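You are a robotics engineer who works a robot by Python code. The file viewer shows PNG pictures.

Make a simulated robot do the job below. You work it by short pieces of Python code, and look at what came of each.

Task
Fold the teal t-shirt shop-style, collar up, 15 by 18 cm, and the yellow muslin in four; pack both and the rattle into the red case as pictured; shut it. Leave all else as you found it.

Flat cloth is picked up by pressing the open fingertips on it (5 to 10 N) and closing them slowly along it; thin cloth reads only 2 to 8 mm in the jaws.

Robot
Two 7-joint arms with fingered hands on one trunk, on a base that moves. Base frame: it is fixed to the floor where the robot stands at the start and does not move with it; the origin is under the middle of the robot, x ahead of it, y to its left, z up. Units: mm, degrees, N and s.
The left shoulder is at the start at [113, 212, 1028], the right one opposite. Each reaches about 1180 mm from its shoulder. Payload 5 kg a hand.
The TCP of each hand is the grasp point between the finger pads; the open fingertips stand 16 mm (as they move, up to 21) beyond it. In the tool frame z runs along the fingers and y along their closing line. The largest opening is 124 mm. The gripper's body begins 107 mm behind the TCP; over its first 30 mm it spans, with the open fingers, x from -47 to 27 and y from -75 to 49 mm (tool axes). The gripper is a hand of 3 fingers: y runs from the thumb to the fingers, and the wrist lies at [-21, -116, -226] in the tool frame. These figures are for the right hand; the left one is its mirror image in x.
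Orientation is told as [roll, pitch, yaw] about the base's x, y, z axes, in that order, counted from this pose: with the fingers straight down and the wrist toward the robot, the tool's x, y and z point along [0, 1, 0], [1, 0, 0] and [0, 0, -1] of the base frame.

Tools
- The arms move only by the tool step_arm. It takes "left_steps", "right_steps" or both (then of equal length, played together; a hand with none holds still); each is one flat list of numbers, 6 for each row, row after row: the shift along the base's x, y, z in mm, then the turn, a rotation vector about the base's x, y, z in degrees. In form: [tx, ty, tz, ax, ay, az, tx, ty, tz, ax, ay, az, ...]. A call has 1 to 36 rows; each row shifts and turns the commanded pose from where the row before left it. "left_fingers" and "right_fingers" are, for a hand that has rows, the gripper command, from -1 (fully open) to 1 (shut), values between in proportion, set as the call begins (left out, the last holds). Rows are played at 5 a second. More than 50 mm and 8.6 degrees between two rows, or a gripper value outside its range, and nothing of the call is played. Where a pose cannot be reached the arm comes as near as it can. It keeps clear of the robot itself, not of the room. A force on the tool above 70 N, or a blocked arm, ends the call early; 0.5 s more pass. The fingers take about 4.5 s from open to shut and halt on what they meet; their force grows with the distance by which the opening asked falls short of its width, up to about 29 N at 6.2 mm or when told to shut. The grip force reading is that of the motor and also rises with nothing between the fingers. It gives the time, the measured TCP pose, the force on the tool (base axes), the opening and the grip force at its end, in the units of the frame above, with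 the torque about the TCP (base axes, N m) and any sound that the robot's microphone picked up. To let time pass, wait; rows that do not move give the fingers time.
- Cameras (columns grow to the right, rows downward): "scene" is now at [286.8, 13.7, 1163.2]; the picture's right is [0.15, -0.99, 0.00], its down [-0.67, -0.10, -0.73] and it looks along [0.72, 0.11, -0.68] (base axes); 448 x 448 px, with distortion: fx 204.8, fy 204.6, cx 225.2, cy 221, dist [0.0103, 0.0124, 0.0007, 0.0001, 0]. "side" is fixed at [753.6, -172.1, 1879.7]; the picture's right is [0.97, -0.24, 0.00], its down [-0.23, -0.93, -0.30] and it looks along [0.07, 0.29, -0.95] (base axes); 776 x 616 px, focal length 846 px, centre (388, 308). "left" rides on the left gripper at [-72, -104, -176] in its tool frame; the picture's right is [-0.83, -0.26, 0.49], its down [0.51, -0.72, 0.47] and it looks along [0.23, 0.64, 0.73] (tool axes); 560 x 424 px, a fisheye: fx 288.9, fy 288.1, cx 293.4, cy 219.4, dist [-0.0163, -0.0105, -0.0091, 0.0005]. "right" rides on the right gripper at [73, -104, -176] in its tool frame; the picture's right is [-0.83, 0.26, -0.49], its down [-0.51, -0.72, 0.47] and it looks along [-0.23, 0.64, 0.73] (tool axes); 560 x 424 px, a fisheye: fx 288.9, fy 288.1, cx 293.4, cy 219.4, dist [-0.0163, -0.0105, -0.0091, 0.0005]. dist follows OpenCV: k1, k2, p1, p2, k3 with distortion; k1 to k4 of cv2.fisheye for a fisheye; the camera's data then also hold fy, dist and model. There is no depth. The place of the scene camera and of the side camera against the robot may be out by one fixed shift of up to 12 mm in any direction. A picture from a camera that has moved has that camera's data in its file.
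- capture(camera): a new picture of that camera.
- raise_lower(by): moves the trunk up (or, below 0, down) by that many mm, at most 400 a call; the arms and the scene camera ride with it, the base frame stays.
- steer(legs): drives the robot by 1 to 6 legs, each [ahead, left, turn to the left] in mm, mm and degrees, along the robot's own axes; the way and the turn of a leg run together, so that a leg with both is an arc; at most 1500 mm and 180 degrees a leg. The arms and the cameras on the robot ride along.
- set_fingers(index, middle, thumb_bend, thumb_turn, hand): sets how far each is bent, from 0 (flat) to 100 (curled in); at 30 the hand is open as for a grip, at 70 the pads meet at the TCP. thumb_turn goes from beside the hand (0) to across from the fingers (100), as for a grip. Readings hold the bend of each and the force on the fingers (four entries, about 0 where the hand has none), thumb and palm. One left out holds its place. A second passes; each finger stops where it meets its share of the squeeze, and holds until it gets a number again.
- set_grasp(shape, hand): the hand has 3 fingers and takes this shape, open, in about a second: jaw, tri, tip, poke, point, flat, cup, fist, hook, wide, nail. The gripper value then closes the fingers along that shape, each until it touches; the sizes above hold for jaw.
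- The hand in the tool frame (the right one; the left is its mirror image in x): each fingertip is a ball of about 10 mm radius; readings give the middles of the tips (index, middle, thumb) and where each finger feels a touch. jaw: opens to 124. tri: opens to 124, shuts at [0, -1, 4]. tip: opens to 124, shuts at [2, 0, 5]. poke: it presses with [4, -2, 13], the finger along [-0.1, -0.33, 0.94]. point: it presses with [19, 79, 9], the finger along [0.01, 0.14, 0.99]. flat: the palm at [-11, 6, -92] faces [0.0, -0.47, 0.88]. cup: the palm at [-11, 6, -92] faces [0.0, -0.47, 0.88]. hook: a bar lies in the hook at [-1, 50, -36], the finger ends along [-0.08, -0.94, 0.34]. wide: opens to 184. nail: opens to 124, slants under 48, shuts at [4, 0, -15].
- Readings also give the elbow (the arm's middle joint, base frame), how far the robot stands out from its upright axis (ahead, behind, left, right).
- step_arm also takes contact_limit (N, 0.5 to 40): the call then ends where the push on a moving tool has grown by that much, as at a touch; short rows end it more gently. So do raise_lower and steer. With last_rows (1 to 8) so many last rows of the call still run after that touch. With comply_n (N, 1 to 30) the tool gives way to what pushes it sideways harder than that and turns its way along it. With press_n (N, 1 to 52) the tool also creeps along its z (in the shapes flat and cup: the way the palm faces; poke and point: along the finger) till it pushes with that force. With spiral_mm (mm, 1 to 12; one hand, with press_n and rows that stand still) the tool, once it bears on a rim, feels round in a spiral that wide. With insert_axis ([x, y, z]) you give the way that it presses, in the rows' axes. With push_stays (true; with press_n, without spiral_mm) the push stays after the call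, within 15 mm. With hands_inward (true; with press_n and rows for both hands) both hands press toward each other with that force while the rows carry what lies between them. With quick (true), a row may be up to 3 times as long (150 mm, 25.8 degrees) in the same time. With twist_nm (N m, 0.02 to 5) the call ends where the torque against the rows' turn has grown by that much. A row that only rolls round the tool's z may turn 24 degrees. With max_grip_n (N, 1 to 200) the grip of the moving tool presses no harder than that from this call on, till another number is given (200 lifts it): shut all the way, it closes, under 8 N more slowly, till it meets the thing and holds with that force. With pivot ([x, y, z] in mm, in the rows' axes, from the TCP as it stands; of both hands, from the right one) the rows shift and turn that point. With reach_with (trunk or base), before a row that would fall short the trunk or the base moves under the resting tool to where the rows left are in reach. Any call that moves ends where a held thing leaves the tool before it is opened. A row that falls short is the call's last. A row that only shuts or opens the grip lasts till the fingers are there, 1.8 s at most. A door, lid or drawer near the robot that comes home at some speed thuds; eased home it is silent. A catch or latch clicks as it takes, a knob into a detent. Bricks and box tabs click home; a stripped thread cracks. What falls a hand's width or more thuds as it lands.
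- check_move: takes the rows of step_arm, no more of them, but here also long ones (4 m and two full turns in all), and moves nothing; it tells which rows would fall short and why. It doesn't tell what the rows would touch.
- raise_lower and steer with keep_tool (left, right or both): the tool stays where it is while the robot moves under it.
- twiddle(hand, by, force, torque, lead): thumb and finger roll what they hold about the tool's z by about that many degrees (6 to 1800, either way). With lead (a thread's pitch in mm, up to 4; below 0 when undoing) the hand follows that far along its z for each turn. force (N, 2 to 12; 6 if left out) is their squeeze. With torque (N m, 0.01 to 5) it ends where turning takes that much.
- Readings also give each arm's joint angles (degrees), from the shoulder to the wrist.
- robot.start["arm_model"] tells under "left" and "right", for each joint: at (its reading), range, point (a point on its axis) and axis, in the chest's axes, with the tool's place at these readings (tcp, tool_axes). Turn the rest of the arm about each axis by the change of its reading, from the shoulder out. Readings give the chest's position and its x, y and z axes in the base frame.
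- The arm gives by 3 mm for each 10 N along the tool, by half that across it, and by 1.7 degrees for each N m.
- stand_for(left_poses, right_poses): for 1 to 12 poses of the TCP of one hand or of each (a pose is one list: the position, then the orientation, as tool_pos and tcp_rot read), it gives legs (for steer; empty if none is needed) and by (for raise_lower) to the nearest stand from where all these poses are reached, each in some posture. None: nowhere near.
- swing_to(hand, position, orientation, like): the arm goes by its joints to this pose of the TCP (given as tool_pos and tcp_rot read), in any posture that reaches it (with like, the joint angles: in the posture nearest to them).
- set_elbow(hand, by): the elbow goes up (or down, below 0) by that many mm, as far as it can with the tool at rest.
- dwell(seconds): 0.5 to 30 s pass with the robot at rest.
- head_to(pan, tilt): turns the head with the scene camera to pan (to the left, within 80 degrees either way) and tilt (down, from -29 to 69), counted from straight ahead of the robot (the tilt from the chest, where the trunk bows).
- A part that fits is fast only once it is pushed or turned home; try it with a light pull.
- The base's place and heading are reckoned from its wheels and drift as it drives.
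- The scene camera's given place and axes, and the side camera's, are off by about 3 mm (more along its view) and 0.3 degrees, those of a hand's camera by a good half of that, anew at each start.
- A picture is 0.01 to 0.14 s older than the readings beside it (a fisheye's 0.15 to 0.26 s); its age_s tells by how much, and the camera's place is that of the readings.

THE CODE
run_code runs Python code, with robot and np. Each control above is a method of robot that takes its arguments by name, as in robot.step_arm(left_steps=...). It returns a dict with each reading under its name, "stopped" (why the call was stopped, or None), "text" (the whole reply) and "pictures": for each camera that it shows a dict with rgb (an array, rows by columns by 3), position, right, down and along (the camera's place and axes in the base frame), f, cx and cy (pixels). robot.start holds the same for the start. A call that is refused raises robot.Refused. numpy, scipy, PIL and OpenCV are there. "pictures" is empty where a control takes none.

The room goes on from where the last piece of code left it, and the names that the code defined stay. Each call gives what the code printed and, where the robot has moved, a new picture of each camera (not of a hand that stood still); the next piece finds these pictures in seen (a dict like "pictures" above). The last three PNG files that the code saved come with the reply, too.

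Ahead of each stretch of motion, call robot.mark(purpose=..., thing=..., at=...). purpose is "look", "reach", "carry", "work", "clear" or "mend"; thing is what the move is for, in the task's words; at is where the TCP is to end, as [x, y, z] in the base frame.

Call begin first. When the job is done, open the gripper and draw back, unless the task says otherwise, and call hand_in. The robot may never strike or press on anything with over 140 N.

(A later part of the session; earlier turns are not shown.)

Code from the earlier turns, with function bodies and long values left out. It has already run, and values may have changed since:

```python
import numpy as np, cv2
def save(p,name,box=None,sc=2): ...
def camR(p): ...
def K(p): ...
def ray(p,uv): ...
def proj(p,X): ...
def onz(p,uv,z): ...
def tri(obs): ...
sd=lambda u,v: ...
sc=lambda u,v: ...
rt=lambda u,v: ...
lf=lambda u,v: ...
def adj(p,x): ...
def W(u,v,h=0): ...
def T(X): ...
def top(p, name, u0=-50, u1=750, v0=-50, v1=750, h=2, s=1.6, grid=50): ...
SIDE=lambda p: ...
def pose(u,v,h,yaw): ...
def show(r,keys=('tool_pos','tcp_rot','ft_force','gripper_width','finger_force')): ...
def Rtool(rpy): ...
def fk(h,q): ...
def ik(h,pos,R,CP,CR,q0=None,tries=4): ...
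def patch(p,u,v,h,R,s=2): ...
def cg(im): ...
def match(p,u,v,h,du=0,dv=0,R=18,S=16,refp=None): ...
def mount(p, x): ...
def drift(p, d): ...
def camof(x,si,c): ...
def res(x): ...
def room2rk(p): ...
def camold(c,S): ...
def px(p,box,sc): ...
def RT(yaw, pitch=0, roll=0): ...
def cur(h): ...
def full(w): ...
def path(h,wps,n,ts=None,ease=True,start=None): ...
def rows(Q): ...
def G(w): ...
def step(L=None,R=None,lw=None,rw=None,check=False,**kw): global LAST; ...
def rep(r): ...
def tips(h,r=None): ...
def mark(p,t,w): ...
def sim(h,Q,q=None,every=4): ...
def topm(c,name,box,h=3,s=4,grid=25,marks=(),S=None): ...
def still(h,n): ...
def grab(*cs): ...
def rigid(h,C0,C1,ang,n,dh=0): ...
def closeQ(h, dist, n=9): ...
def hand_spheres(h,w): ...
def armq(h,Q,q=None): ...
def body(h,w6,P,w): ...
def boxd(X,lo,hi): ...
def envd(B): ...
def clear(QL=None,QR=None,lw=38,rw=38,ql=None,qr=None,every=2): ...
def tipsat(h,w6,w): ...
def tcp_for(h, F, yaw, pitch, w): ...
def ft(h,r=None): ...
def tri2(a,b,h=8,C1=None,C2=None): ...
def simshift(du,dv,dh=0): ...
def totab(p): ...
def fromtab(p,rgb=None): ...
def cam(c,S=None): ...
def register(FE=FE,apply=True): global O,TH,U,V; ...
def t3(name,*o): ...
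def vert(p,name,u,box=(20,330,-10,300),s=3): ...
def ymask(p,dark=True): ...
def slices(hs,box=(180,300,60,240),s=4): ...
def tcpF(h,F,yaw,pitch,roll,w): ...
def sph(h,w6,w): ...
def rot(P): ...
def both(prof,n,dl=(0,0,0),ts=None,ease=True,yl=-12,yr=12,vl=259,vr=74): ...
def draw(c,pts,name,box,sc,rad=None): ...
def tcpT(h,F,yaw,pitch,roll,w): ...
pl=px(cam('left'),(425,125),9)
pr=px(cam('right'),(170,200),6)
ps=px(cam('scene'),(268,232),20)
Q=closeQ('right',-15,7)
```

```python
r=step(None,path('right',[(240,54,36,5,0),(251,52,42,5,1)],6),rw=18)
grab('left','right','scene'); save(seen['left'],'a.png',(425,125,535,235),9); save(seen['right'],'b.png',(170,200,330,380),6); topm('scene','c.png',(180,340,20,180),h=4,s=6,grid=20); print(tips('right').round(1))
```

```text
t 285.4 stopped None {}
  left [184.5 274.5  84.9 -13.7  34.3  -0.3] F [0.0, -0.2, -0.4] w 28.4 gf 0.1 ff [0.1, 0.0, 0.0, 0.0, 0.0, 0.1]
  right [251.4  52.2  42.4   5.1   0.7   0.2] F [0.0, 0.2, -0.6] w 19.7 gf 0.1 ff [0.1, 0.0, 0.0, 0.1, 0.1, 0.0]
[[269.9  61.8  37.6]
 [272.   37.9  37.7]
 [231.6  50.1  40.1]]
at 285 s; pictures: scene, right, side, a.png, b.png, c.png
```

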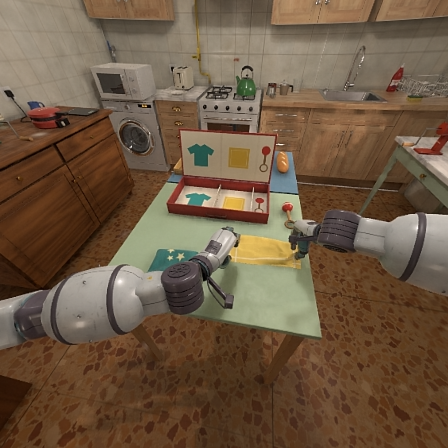

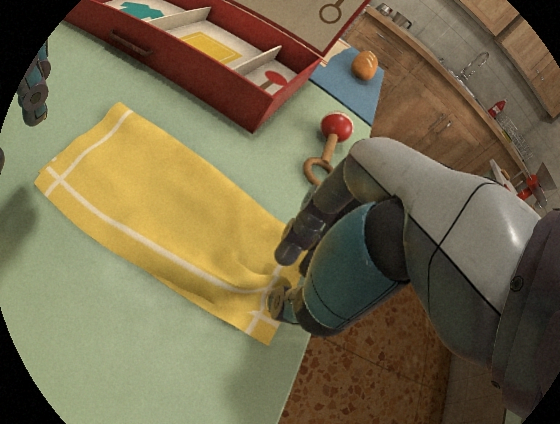

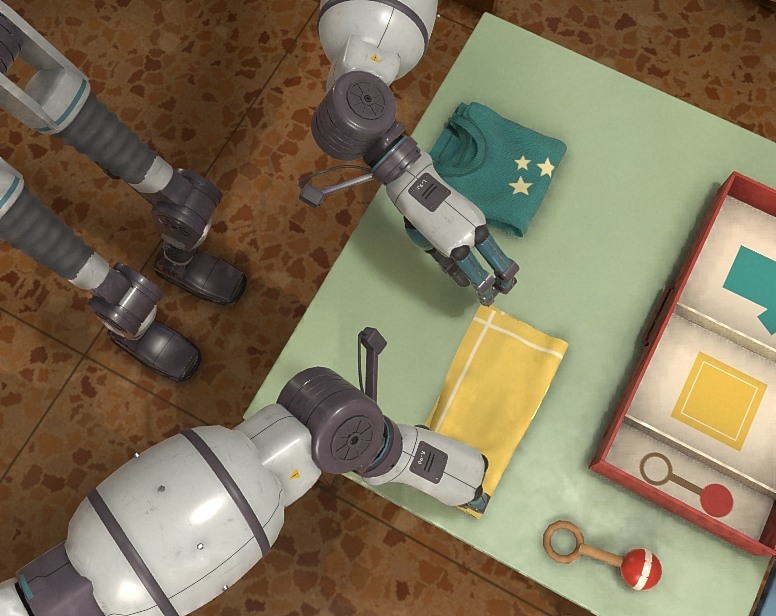

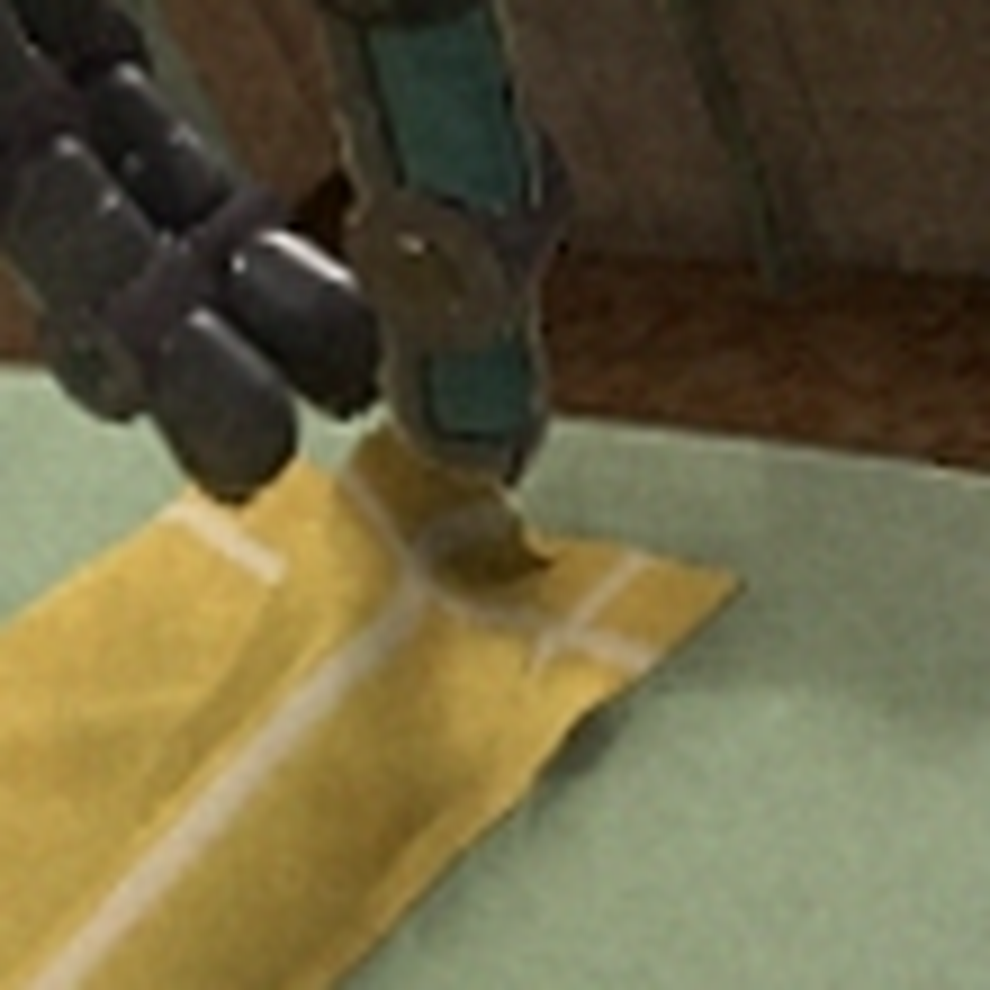

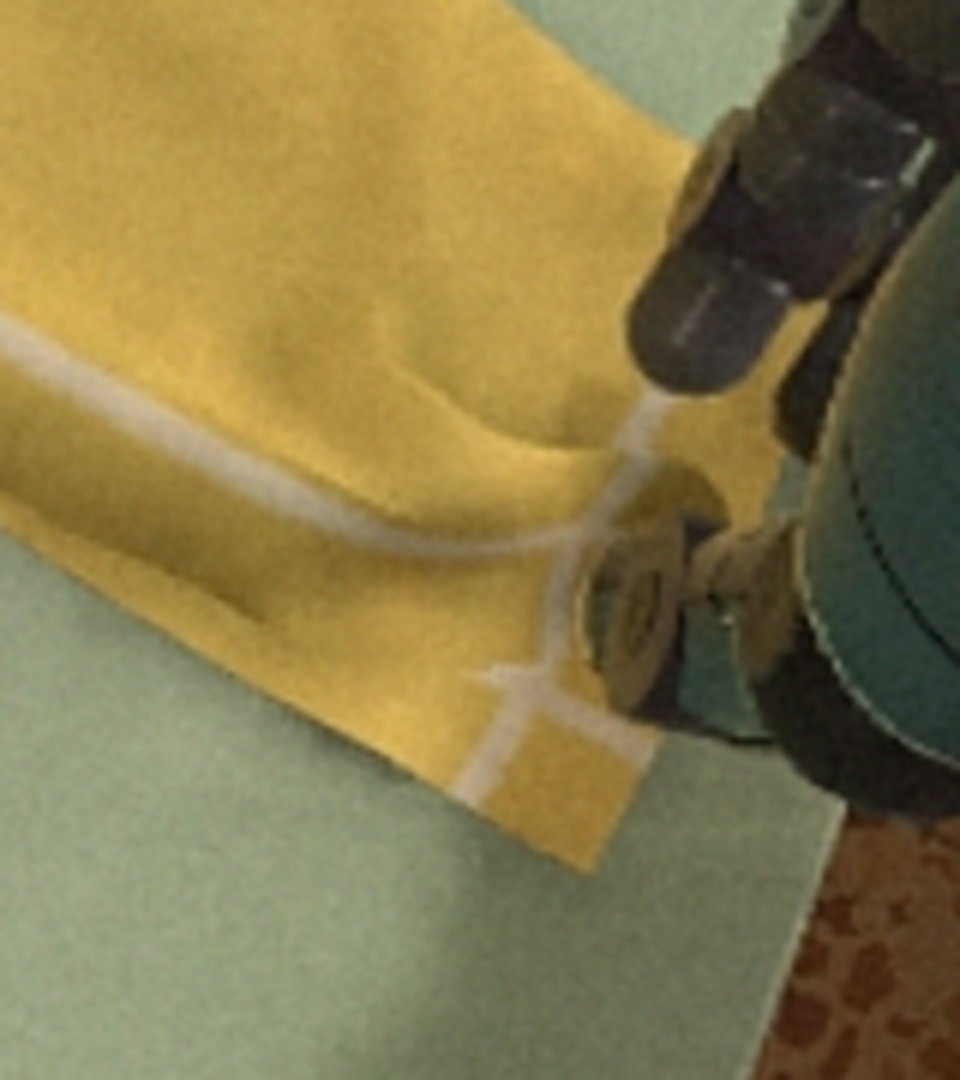

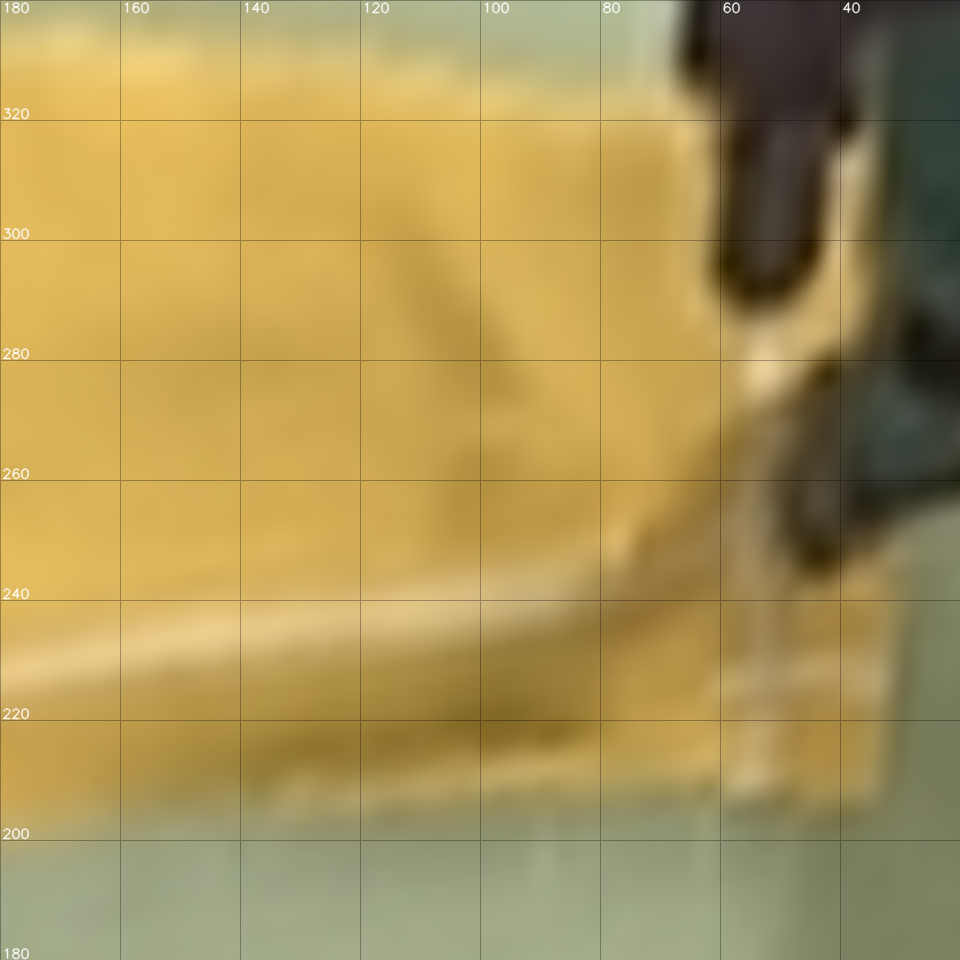

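```python
r=step(None,path('right',[(258,51,32,5,1.5),(257,51,23,5,1.5)],4))
r=step(None,still('right',5),press_n=3); print(ft('right'),tips('right').round(1))
r=step(None,closeQ('right',-11,7),rw=42,press_n=3); print(tips('right').round(1))
grab('left','right','scene'); save(seen['left'],'a.png',(425,125,535,235),9); save(seen['right'],'b.png',(170,200,330,380),6); topm('scene','c.png',(180,340,20,180),h=4,s=6,grid=20)
```

```text
t 286.5 stopped None {}
  left [184.5 274.7  84.5 -13.7  34.2  -0.3] F [0.2, 0.0, -0.6] w 28.4 gf 0.0 ff [0.1, 0.0, 0.1, 0.0, 0.0, 0.0]
  right [256.8  51.1  22.6   5.1   1.5  -0.3] F [-0.3, 0.1, -0.1] w 19.7 gf 0.0 ff [0.0, 0.0, 0.0, 0.1, 0.0, 0.0]
t 287.7 stopped None {}
  left [184.3 274.7  85.  -13.7  34.3  -0.3] F [0.1, 0.0, -0.5] w 28.4 gf 0.1 ff [0.0, 0.1, 0.0, 0.1, 0.0, 0.0]
  right [256.9  51.3  19.8   5.1   1.5  -0.3] F [-0.6, 0.3, 4.5] w 17.0 gf 0.0 ff [0.0, 0.1, 0.0, 0.1, 0.1, 0.1]
(array([-0.6, -0.2,  4.5]), array([0., 0., 0.])) [[275.6  60.8  15.2]
 [277.6  36.9  15.5]
 [238.2  49.6  15.3]]
t 289.6 stopped None {}
  left [184.5 274.7  84.9 -13.7  34.3  -0.3] F [0.2, 0.1, -0.6] w 28.4 gf 0.1 ff [0.1, 0.1, 0.0, 0.0, 0.1, 0.0]
  right [246.9  50.2  19.1   5.1   1.5  -0.3] F [0.4, -0.1, 3.1] w 33.3 gf 1.6 ff [0.0, 0.0, 0.1, 0.0, 0.1, 0.0]
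[[268.7  60.6  14.3]
 [273.5  36.2  15. ]
 [220.8  48.9  15.6]]
at 290 s; pictures: scene, right, side, a.png, b.png, c.png
```

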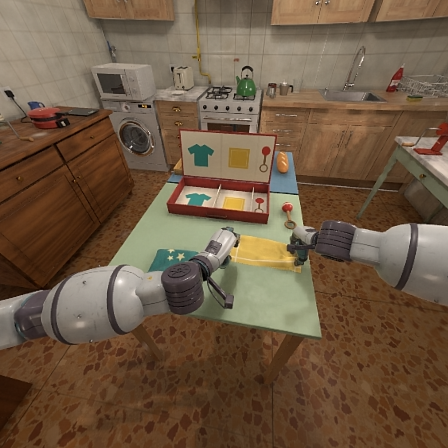

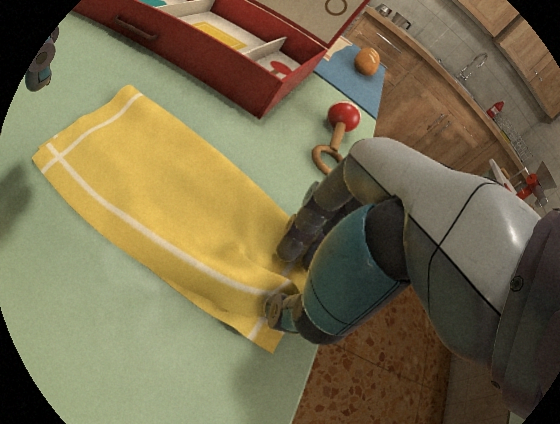

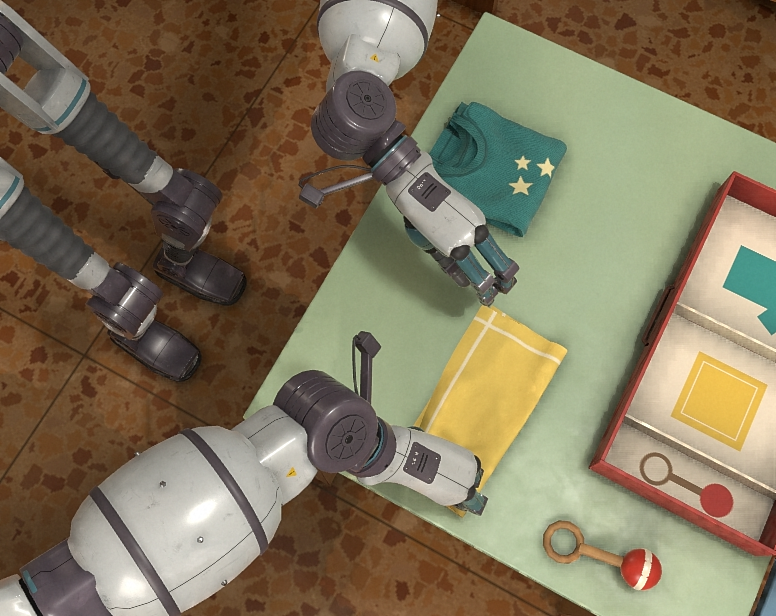

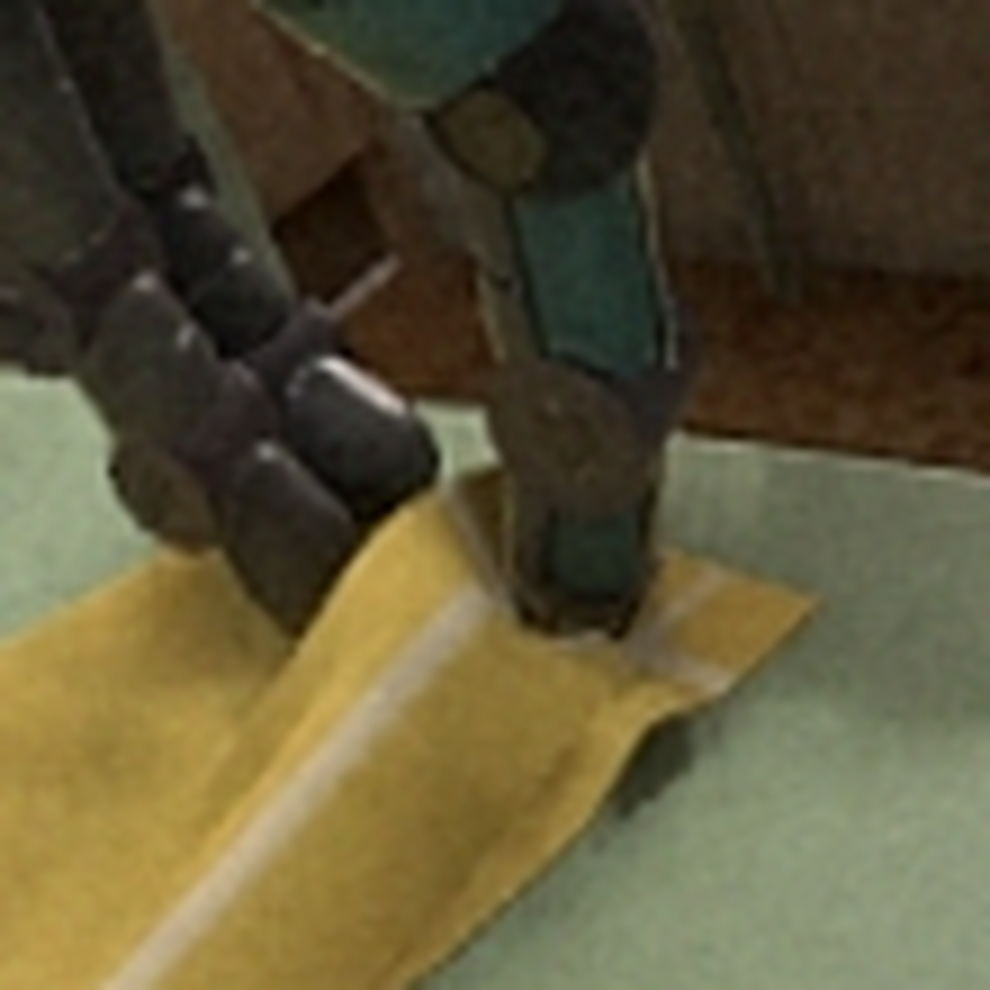

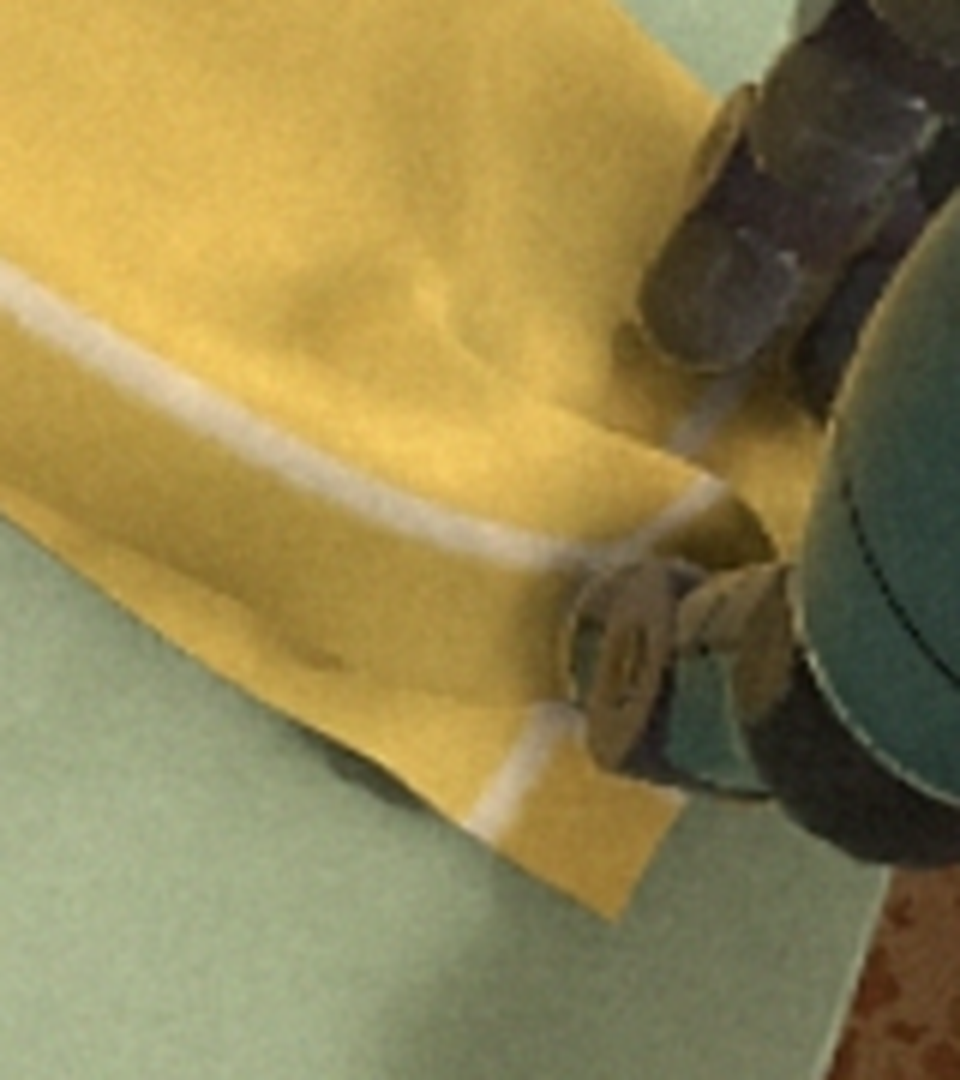

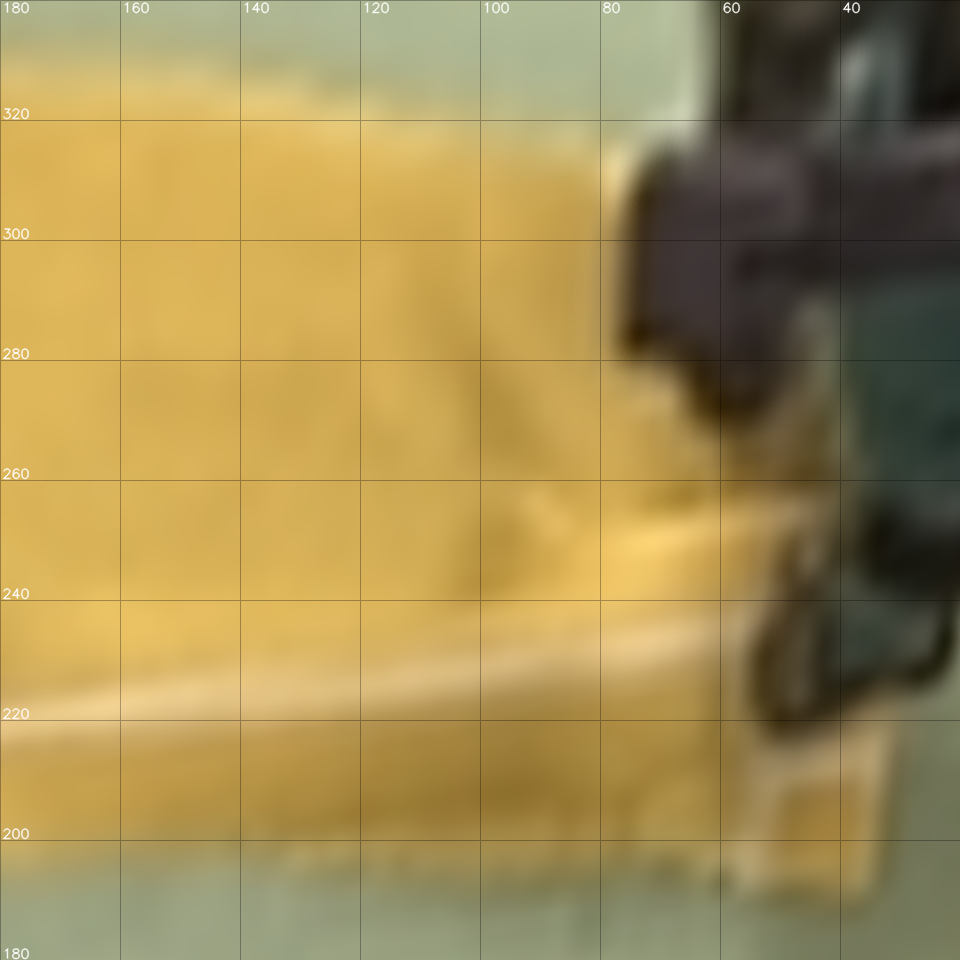

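```python
r=step(None,path('right',[(247,50,34,5,5),(262,51,50,5,9),(271,52,48,5,10)],7),rw=42)
grab('left','right'); save(seen['left'],'a.png',(425,125,535,235),9); save(seen['right'],'b.png',(170,200,330,380),6); print(tips('right').round(1))
```

```text
t 291.6 stopped None {}
  left [184.7 274.7  85.  -13.7  34.3  -0.3] F [0.2, -0.3, -0.7] w 28.4 gf 0.2 ff [0.1, 0.0, 0.1, 0.0, 0.0, 0.1]
  right [270.8  51.6  47.8   4.9  10.    0.1] F [-0.1, -0.3, -0.6] w 39.8 gf 0.0 ff [0.0, 0.0, 0.0, 0.1, 0.1, 0.0]
[[299.6  62.7  47.6]
 [302.7  38.9  48.7]
 [240.1  48.5  38.8]]
at 292 s; pictures: scene, right, side, a.png, b.png
```

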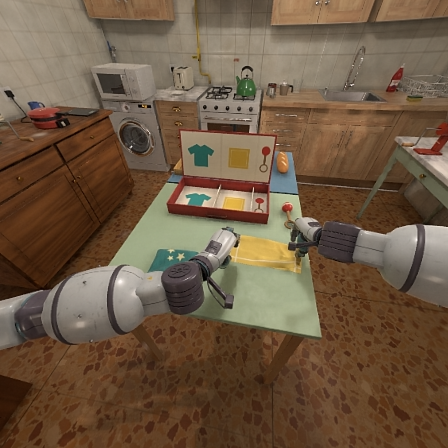

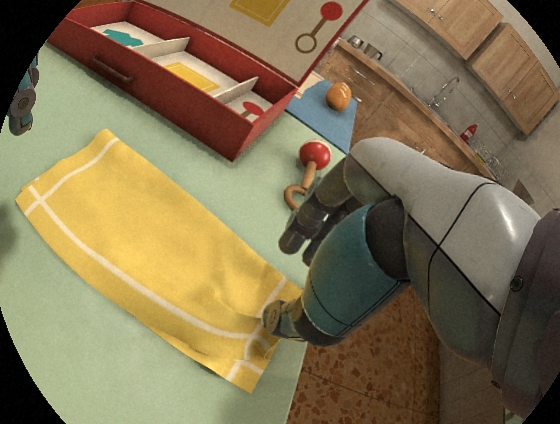

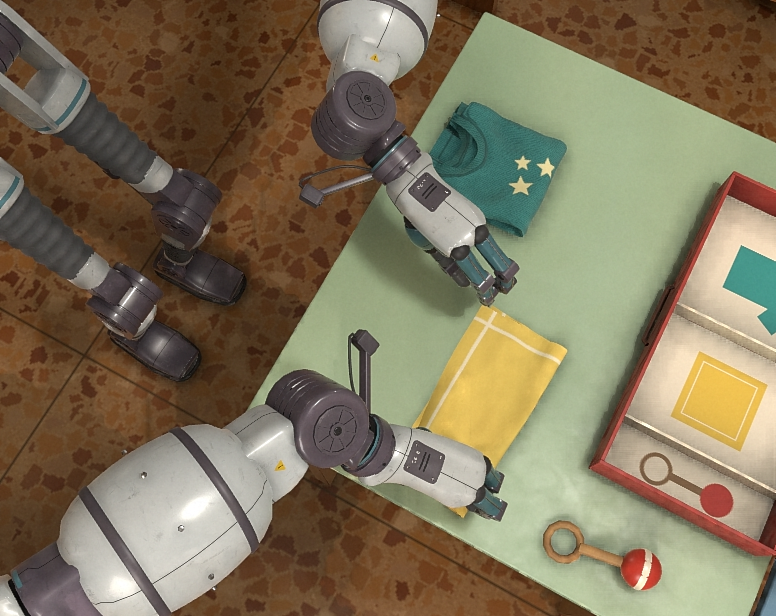

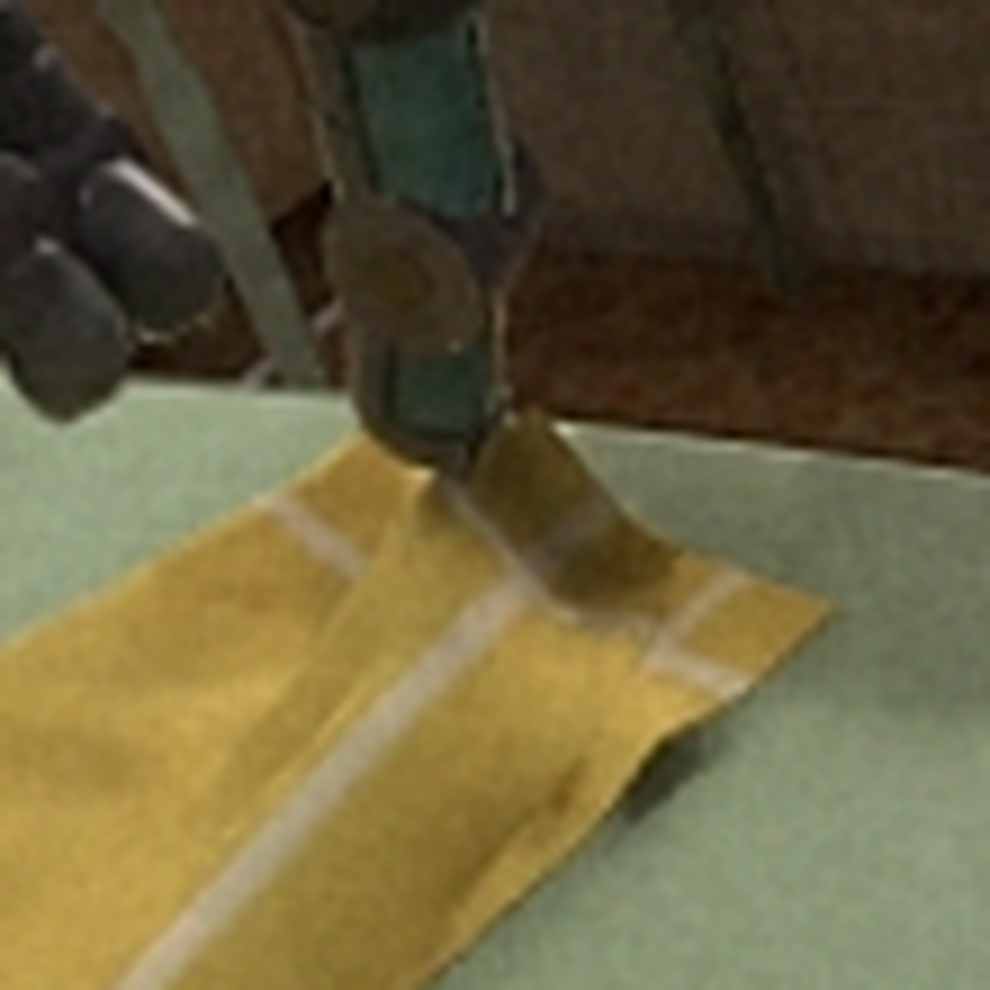

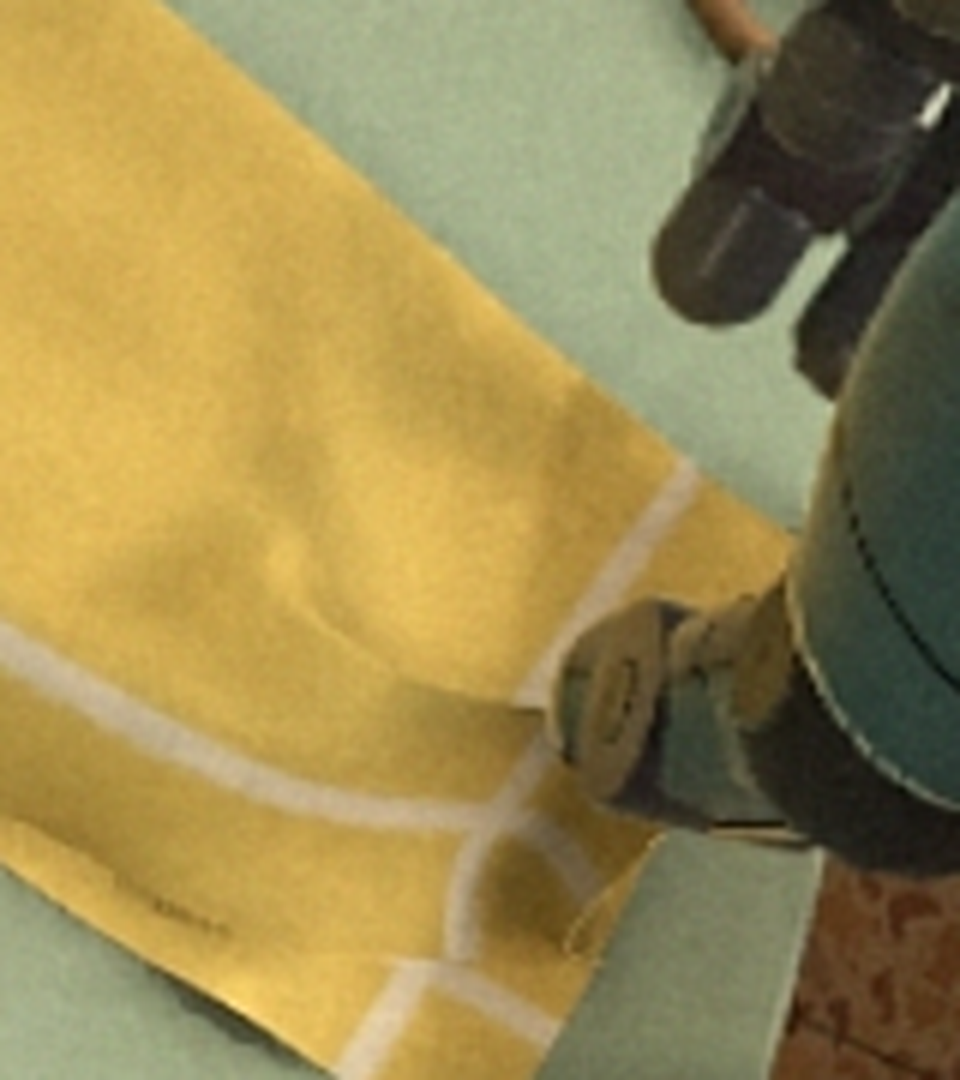

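```python
r=step(None,path('right',[(264,51,38,5,10),(256,50,27,5,10)],5))
r=step(None,still('right',4),press_n=4); print(tips('right').round(1))
grab('left'); save(seen['left'],'a.png',(425,125,535,235),9)
mark('clear','yellow muslin',(258,70,75))
r=step(None,path('right',[(256,51,45,7,9),(258,75,80,28,6)],8))
grab('left','right','scene'); save(seen['left'],'b.png',(425,125,535,235),9); topm('right','c.png',(160,380,20,320),h=3,s=3.5,grid=20)
```

```text
t 292.9 stopped None {}
  left [184.6 274.4  84.8 -13.7  34.3  -0.3] F [0.1, -0.4, -0.6] w 28.4 gf 0.0 ff [0.0, 0.0, 0.0, 0.1, 0.1, 0.0]
  right [256.1  50.1  26.1   4.8  10.    0.1] F [-0.2, 0.1, -0.1] w 39.8 gf 0.0 ff [0.0, 0.0, 0.1, 0.1, 0.0, 0.0]
t 294.2 stopped None {}
  left [184.2 274.5  84.9 -13.7  34.3  -0.3] F [0.1, -0.5, -0.6] w 28.4 gf 0.1 ff [0.0, 0.0, 0.0, 0.0, 0.1, 0.1]
  right [256.4  50.4  24.8   4.9   9.8   0.1] F [-1.0, 0.1, 3.7] w 41.5 gf 0.0 ff [0.1, 0.0, 0.0, 0.1, 0.0, 0.0]
[[285.2  61.4  24.5]
 [288.3  37.7  25.6]
 [225.7  47.2  15.9]]
t 296.2 stopped None {}
  left [184.7 274.7  84.8 -13.7  34.3  -0.3] F [0.3, -0.4, -0.7] w 28.4 gf 0.1 ff [0.1, 0.0, 0.0, 0.0, 0.0, 0.0]
  right [258.8  75.3  78.4  27.9   6.3  -0.3] F [-0.3, -0.2, -0.4] w 41.7 gf 0.0 ff [0.0, 0.0, 0.0, 0.0, 0.0, 0.0]
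at 296 s; pictures: scene, right, side, a.png, b.png, c.png
```

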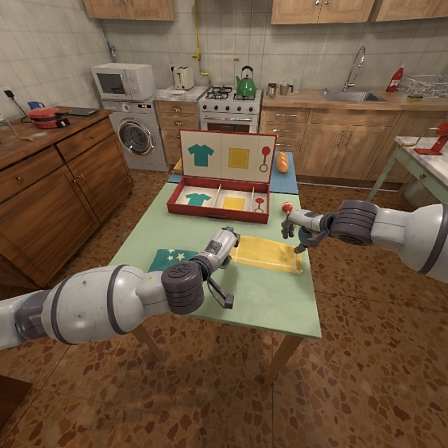

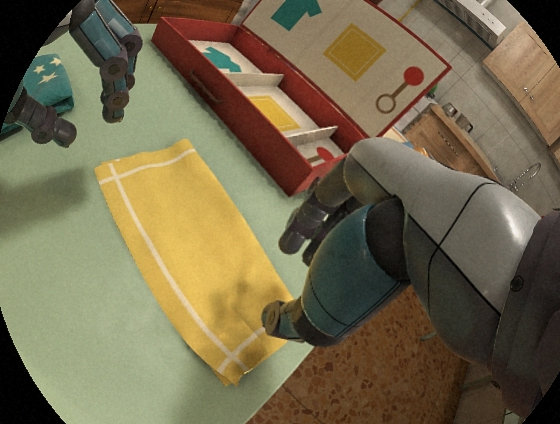

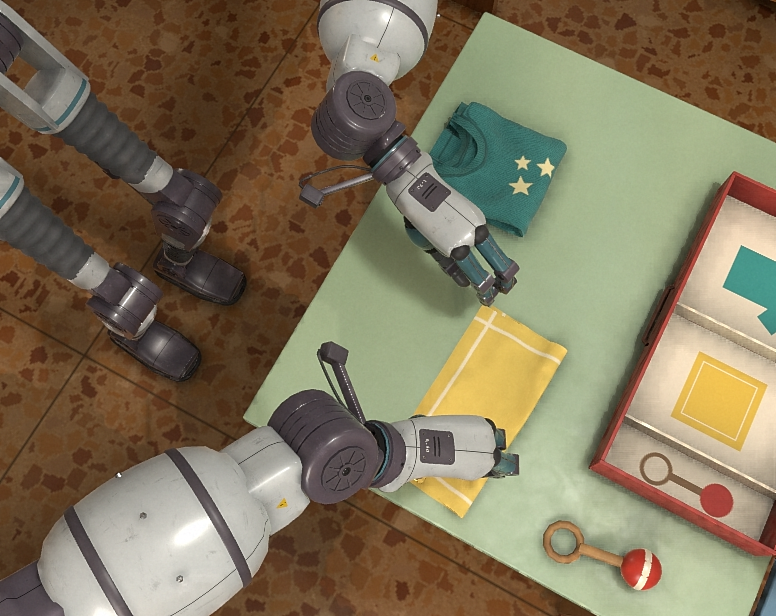

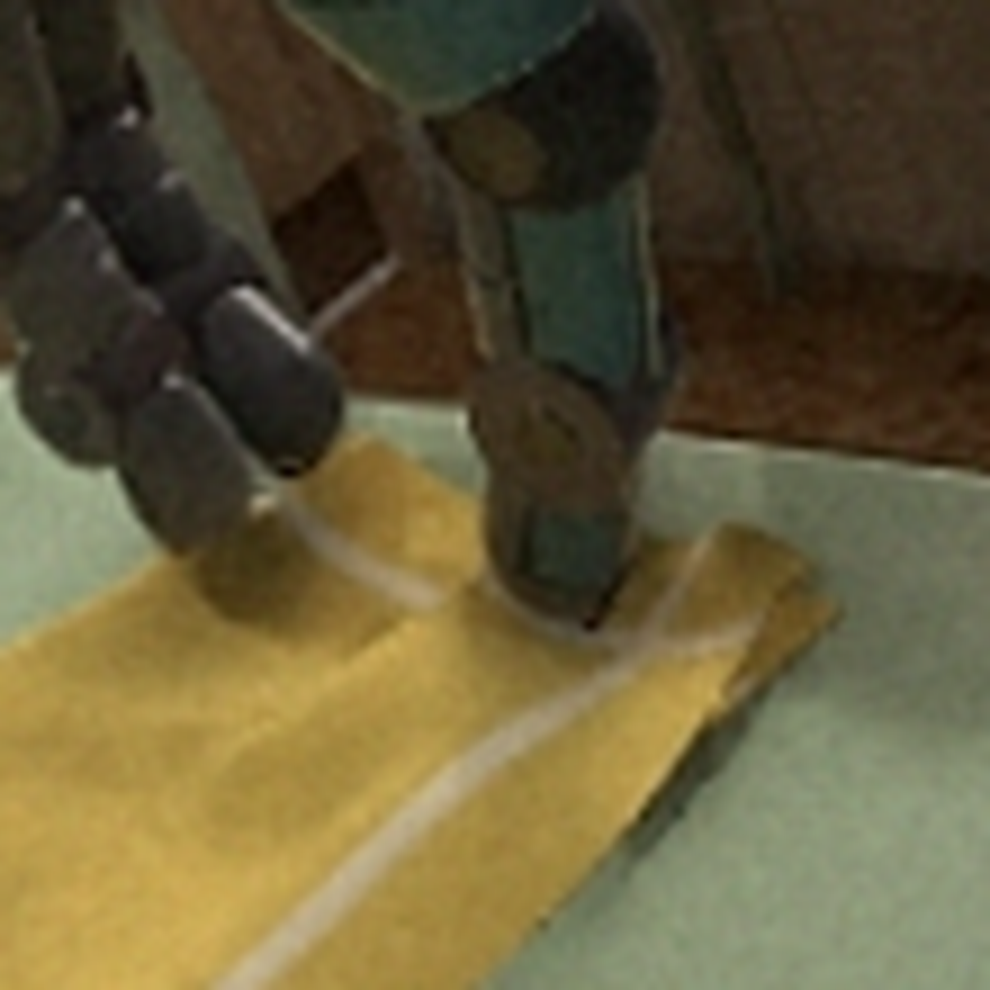

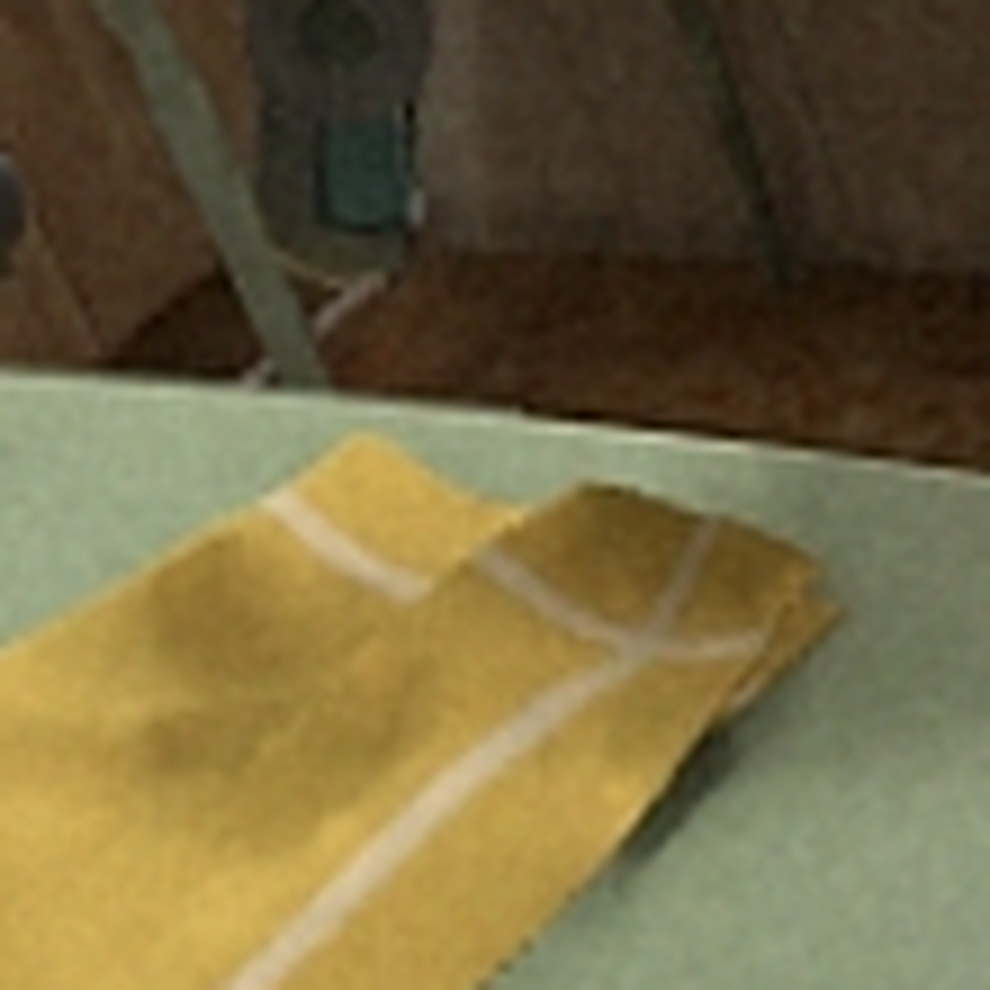

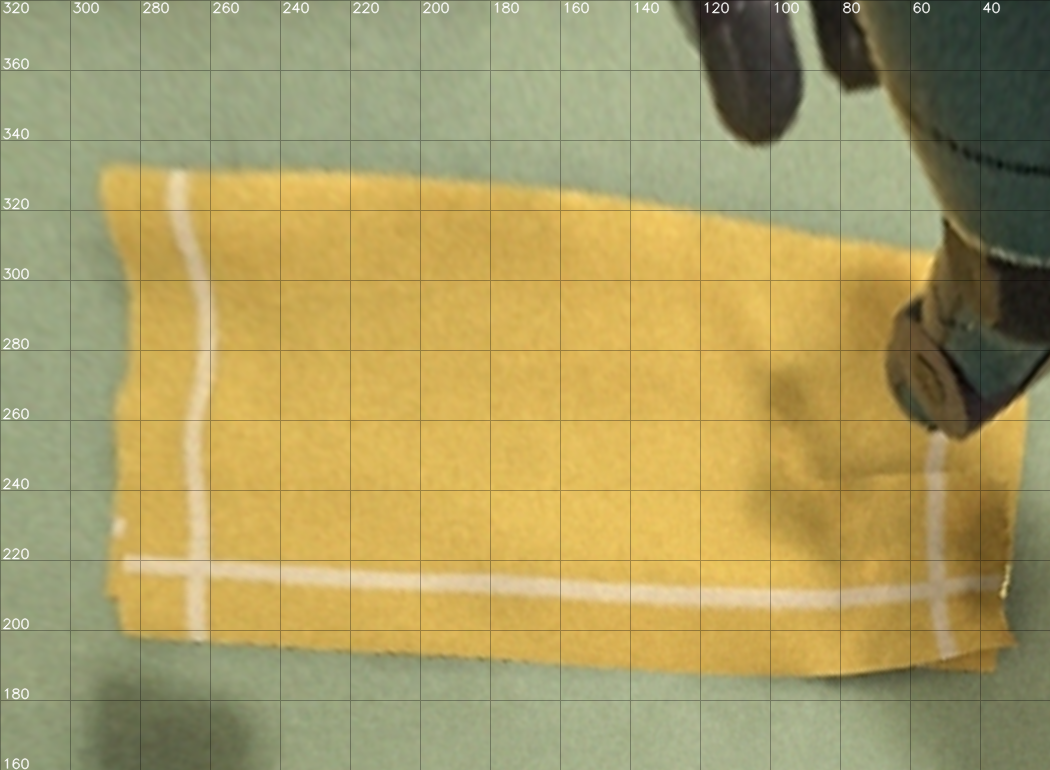

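```python
PR=tcp_for('right',(262,276,20),86,0.3,33); print(np.round(PR,1),tipsat('right',full(PR),33).round(1))
QR=path('right',[(260,170,85,62,3),(PR[0],PR[1]-3,55,85,0.3),(PR[0],PR[1],27,86,0.3)],16)
QL=path('left',[(150,335,115,-25,30),(135,385,125,-35,25)],16,ts=np.array([.45,1]))
step(QL,QR,check=True); ql,qr=clear(QL,QR,28,33)
Q2=path('right',[(261,218,52,86,8),(258,170,72,86,30),(255,125,58,86,55),(253,103,42,86,68)],22,start=(261,233,21,86,0))
print(clear(np.array([QL[-1]]*23),Q2,28,0,ql,qr)); print(sph('right',Q2[-1],0).round(0)[10:])
```

```text
[256.7 249.8  23.9  86.    0.3] [[249.5 276.9  20. ]
 [274.5 275.1  20. ]
 [254.8 223.4  20.7]]
left_steps 16 11.8 1.9
right_steps 16 19.1 5.7
every row is in reach
{'hands': (84, (1, 4), 14)}
{'hands': (102, (1, 4), 0), 'Rtable': (51, 15, 22)}
(array([ 74.8,  74.8, -73.1, 134. ,  19.9, -29.1,  54.3]), array([  57.7,   37.7,  -45.5,   71. ,  160.7,  -70.2, -109.9]))
[[ 253.  102.   32.   10.]
 [ 251.   75.   26.   13.]
 [ 248.   37.   26.   18.]
 [ 245.   -4.   29.   24.]
 [ 250.   -7.  103.   34.]
 [ 250.  -47.   76.   38.]
 [ 251.  -92.   54.   40.]
 [ 166.  -94.   12.   27.]
 [ 198. -114.   18.   12.]]
at 296 s; pictures: scene, side
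```

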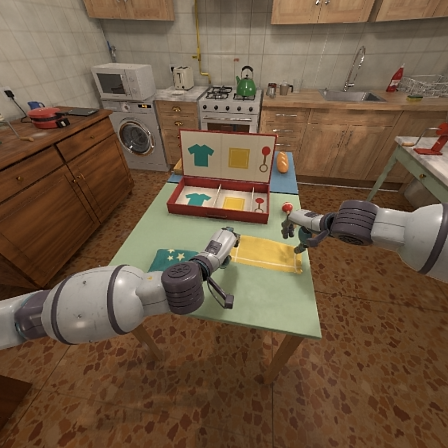

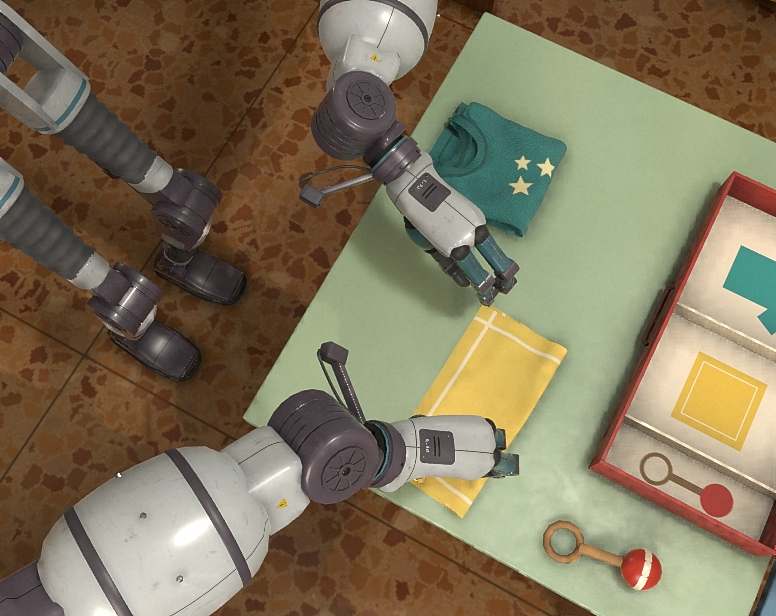

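```python
mark('reach','yellow muslin',(PR[0],PR[1],27))
r=step(QL,QR,rw=33,lw=40)
r=step(None,still('right',5),press_n=7); print(ft('right'),tips('right').round(1))
grab('left','right','side'); topm('side','a.png',(170,350,180,340),h=4,s=5,grid=20,marks=[t[:2] for t in tips('right')]); save(seen['left'],'b.png',None,2); save(seen['right'],'c.png',(150,120,400,380),4)
```

```text
t 299.9 stopped None {}
  left [135.  384.9 124.4 -35.2  24.9   0. ] F [0.1, 0.0, -0.6] w 38.9 gf 0.0 ff [0.1, 0.1, 0.0, 0.0, 0.0, 0.1]
  right [255.6 250.2  26.7  85.9   0.5   0.3] F [-0.3, -0.2, -0.3] w 34.3 gf 0.1 ff [0.0, 0.0, 0.0, 0.0, 0.0, 0.1]
t 301.0 stopped None {}
  left [134.1 384.5 124.9 -35.2  25.    0. ] F [0.1, -0.2, -0.5] w 38.9 gf 0.1 ff [0.0, 0.0, 0.0, 0.0, 0.0, 0.0]
  right [255.6 249.9  18.7  85.9   0.5   0.2] F [-0.9, -0.8, 7.6] w 34.7 gf 0.0 ff [0.0, 0.0, 0.1, 0.0, 0.7, 0.1]
(array([-0.1, -1.2,  7.6]), array([-0.1, -0. , -0. ])) [[250.1 276.   14. ]
 [272.6 274.6  14.1]
 [253.7 223.   15.8]]
at 301 s; pictures: scene, right, left, side, a.png, b.png, c.png
```

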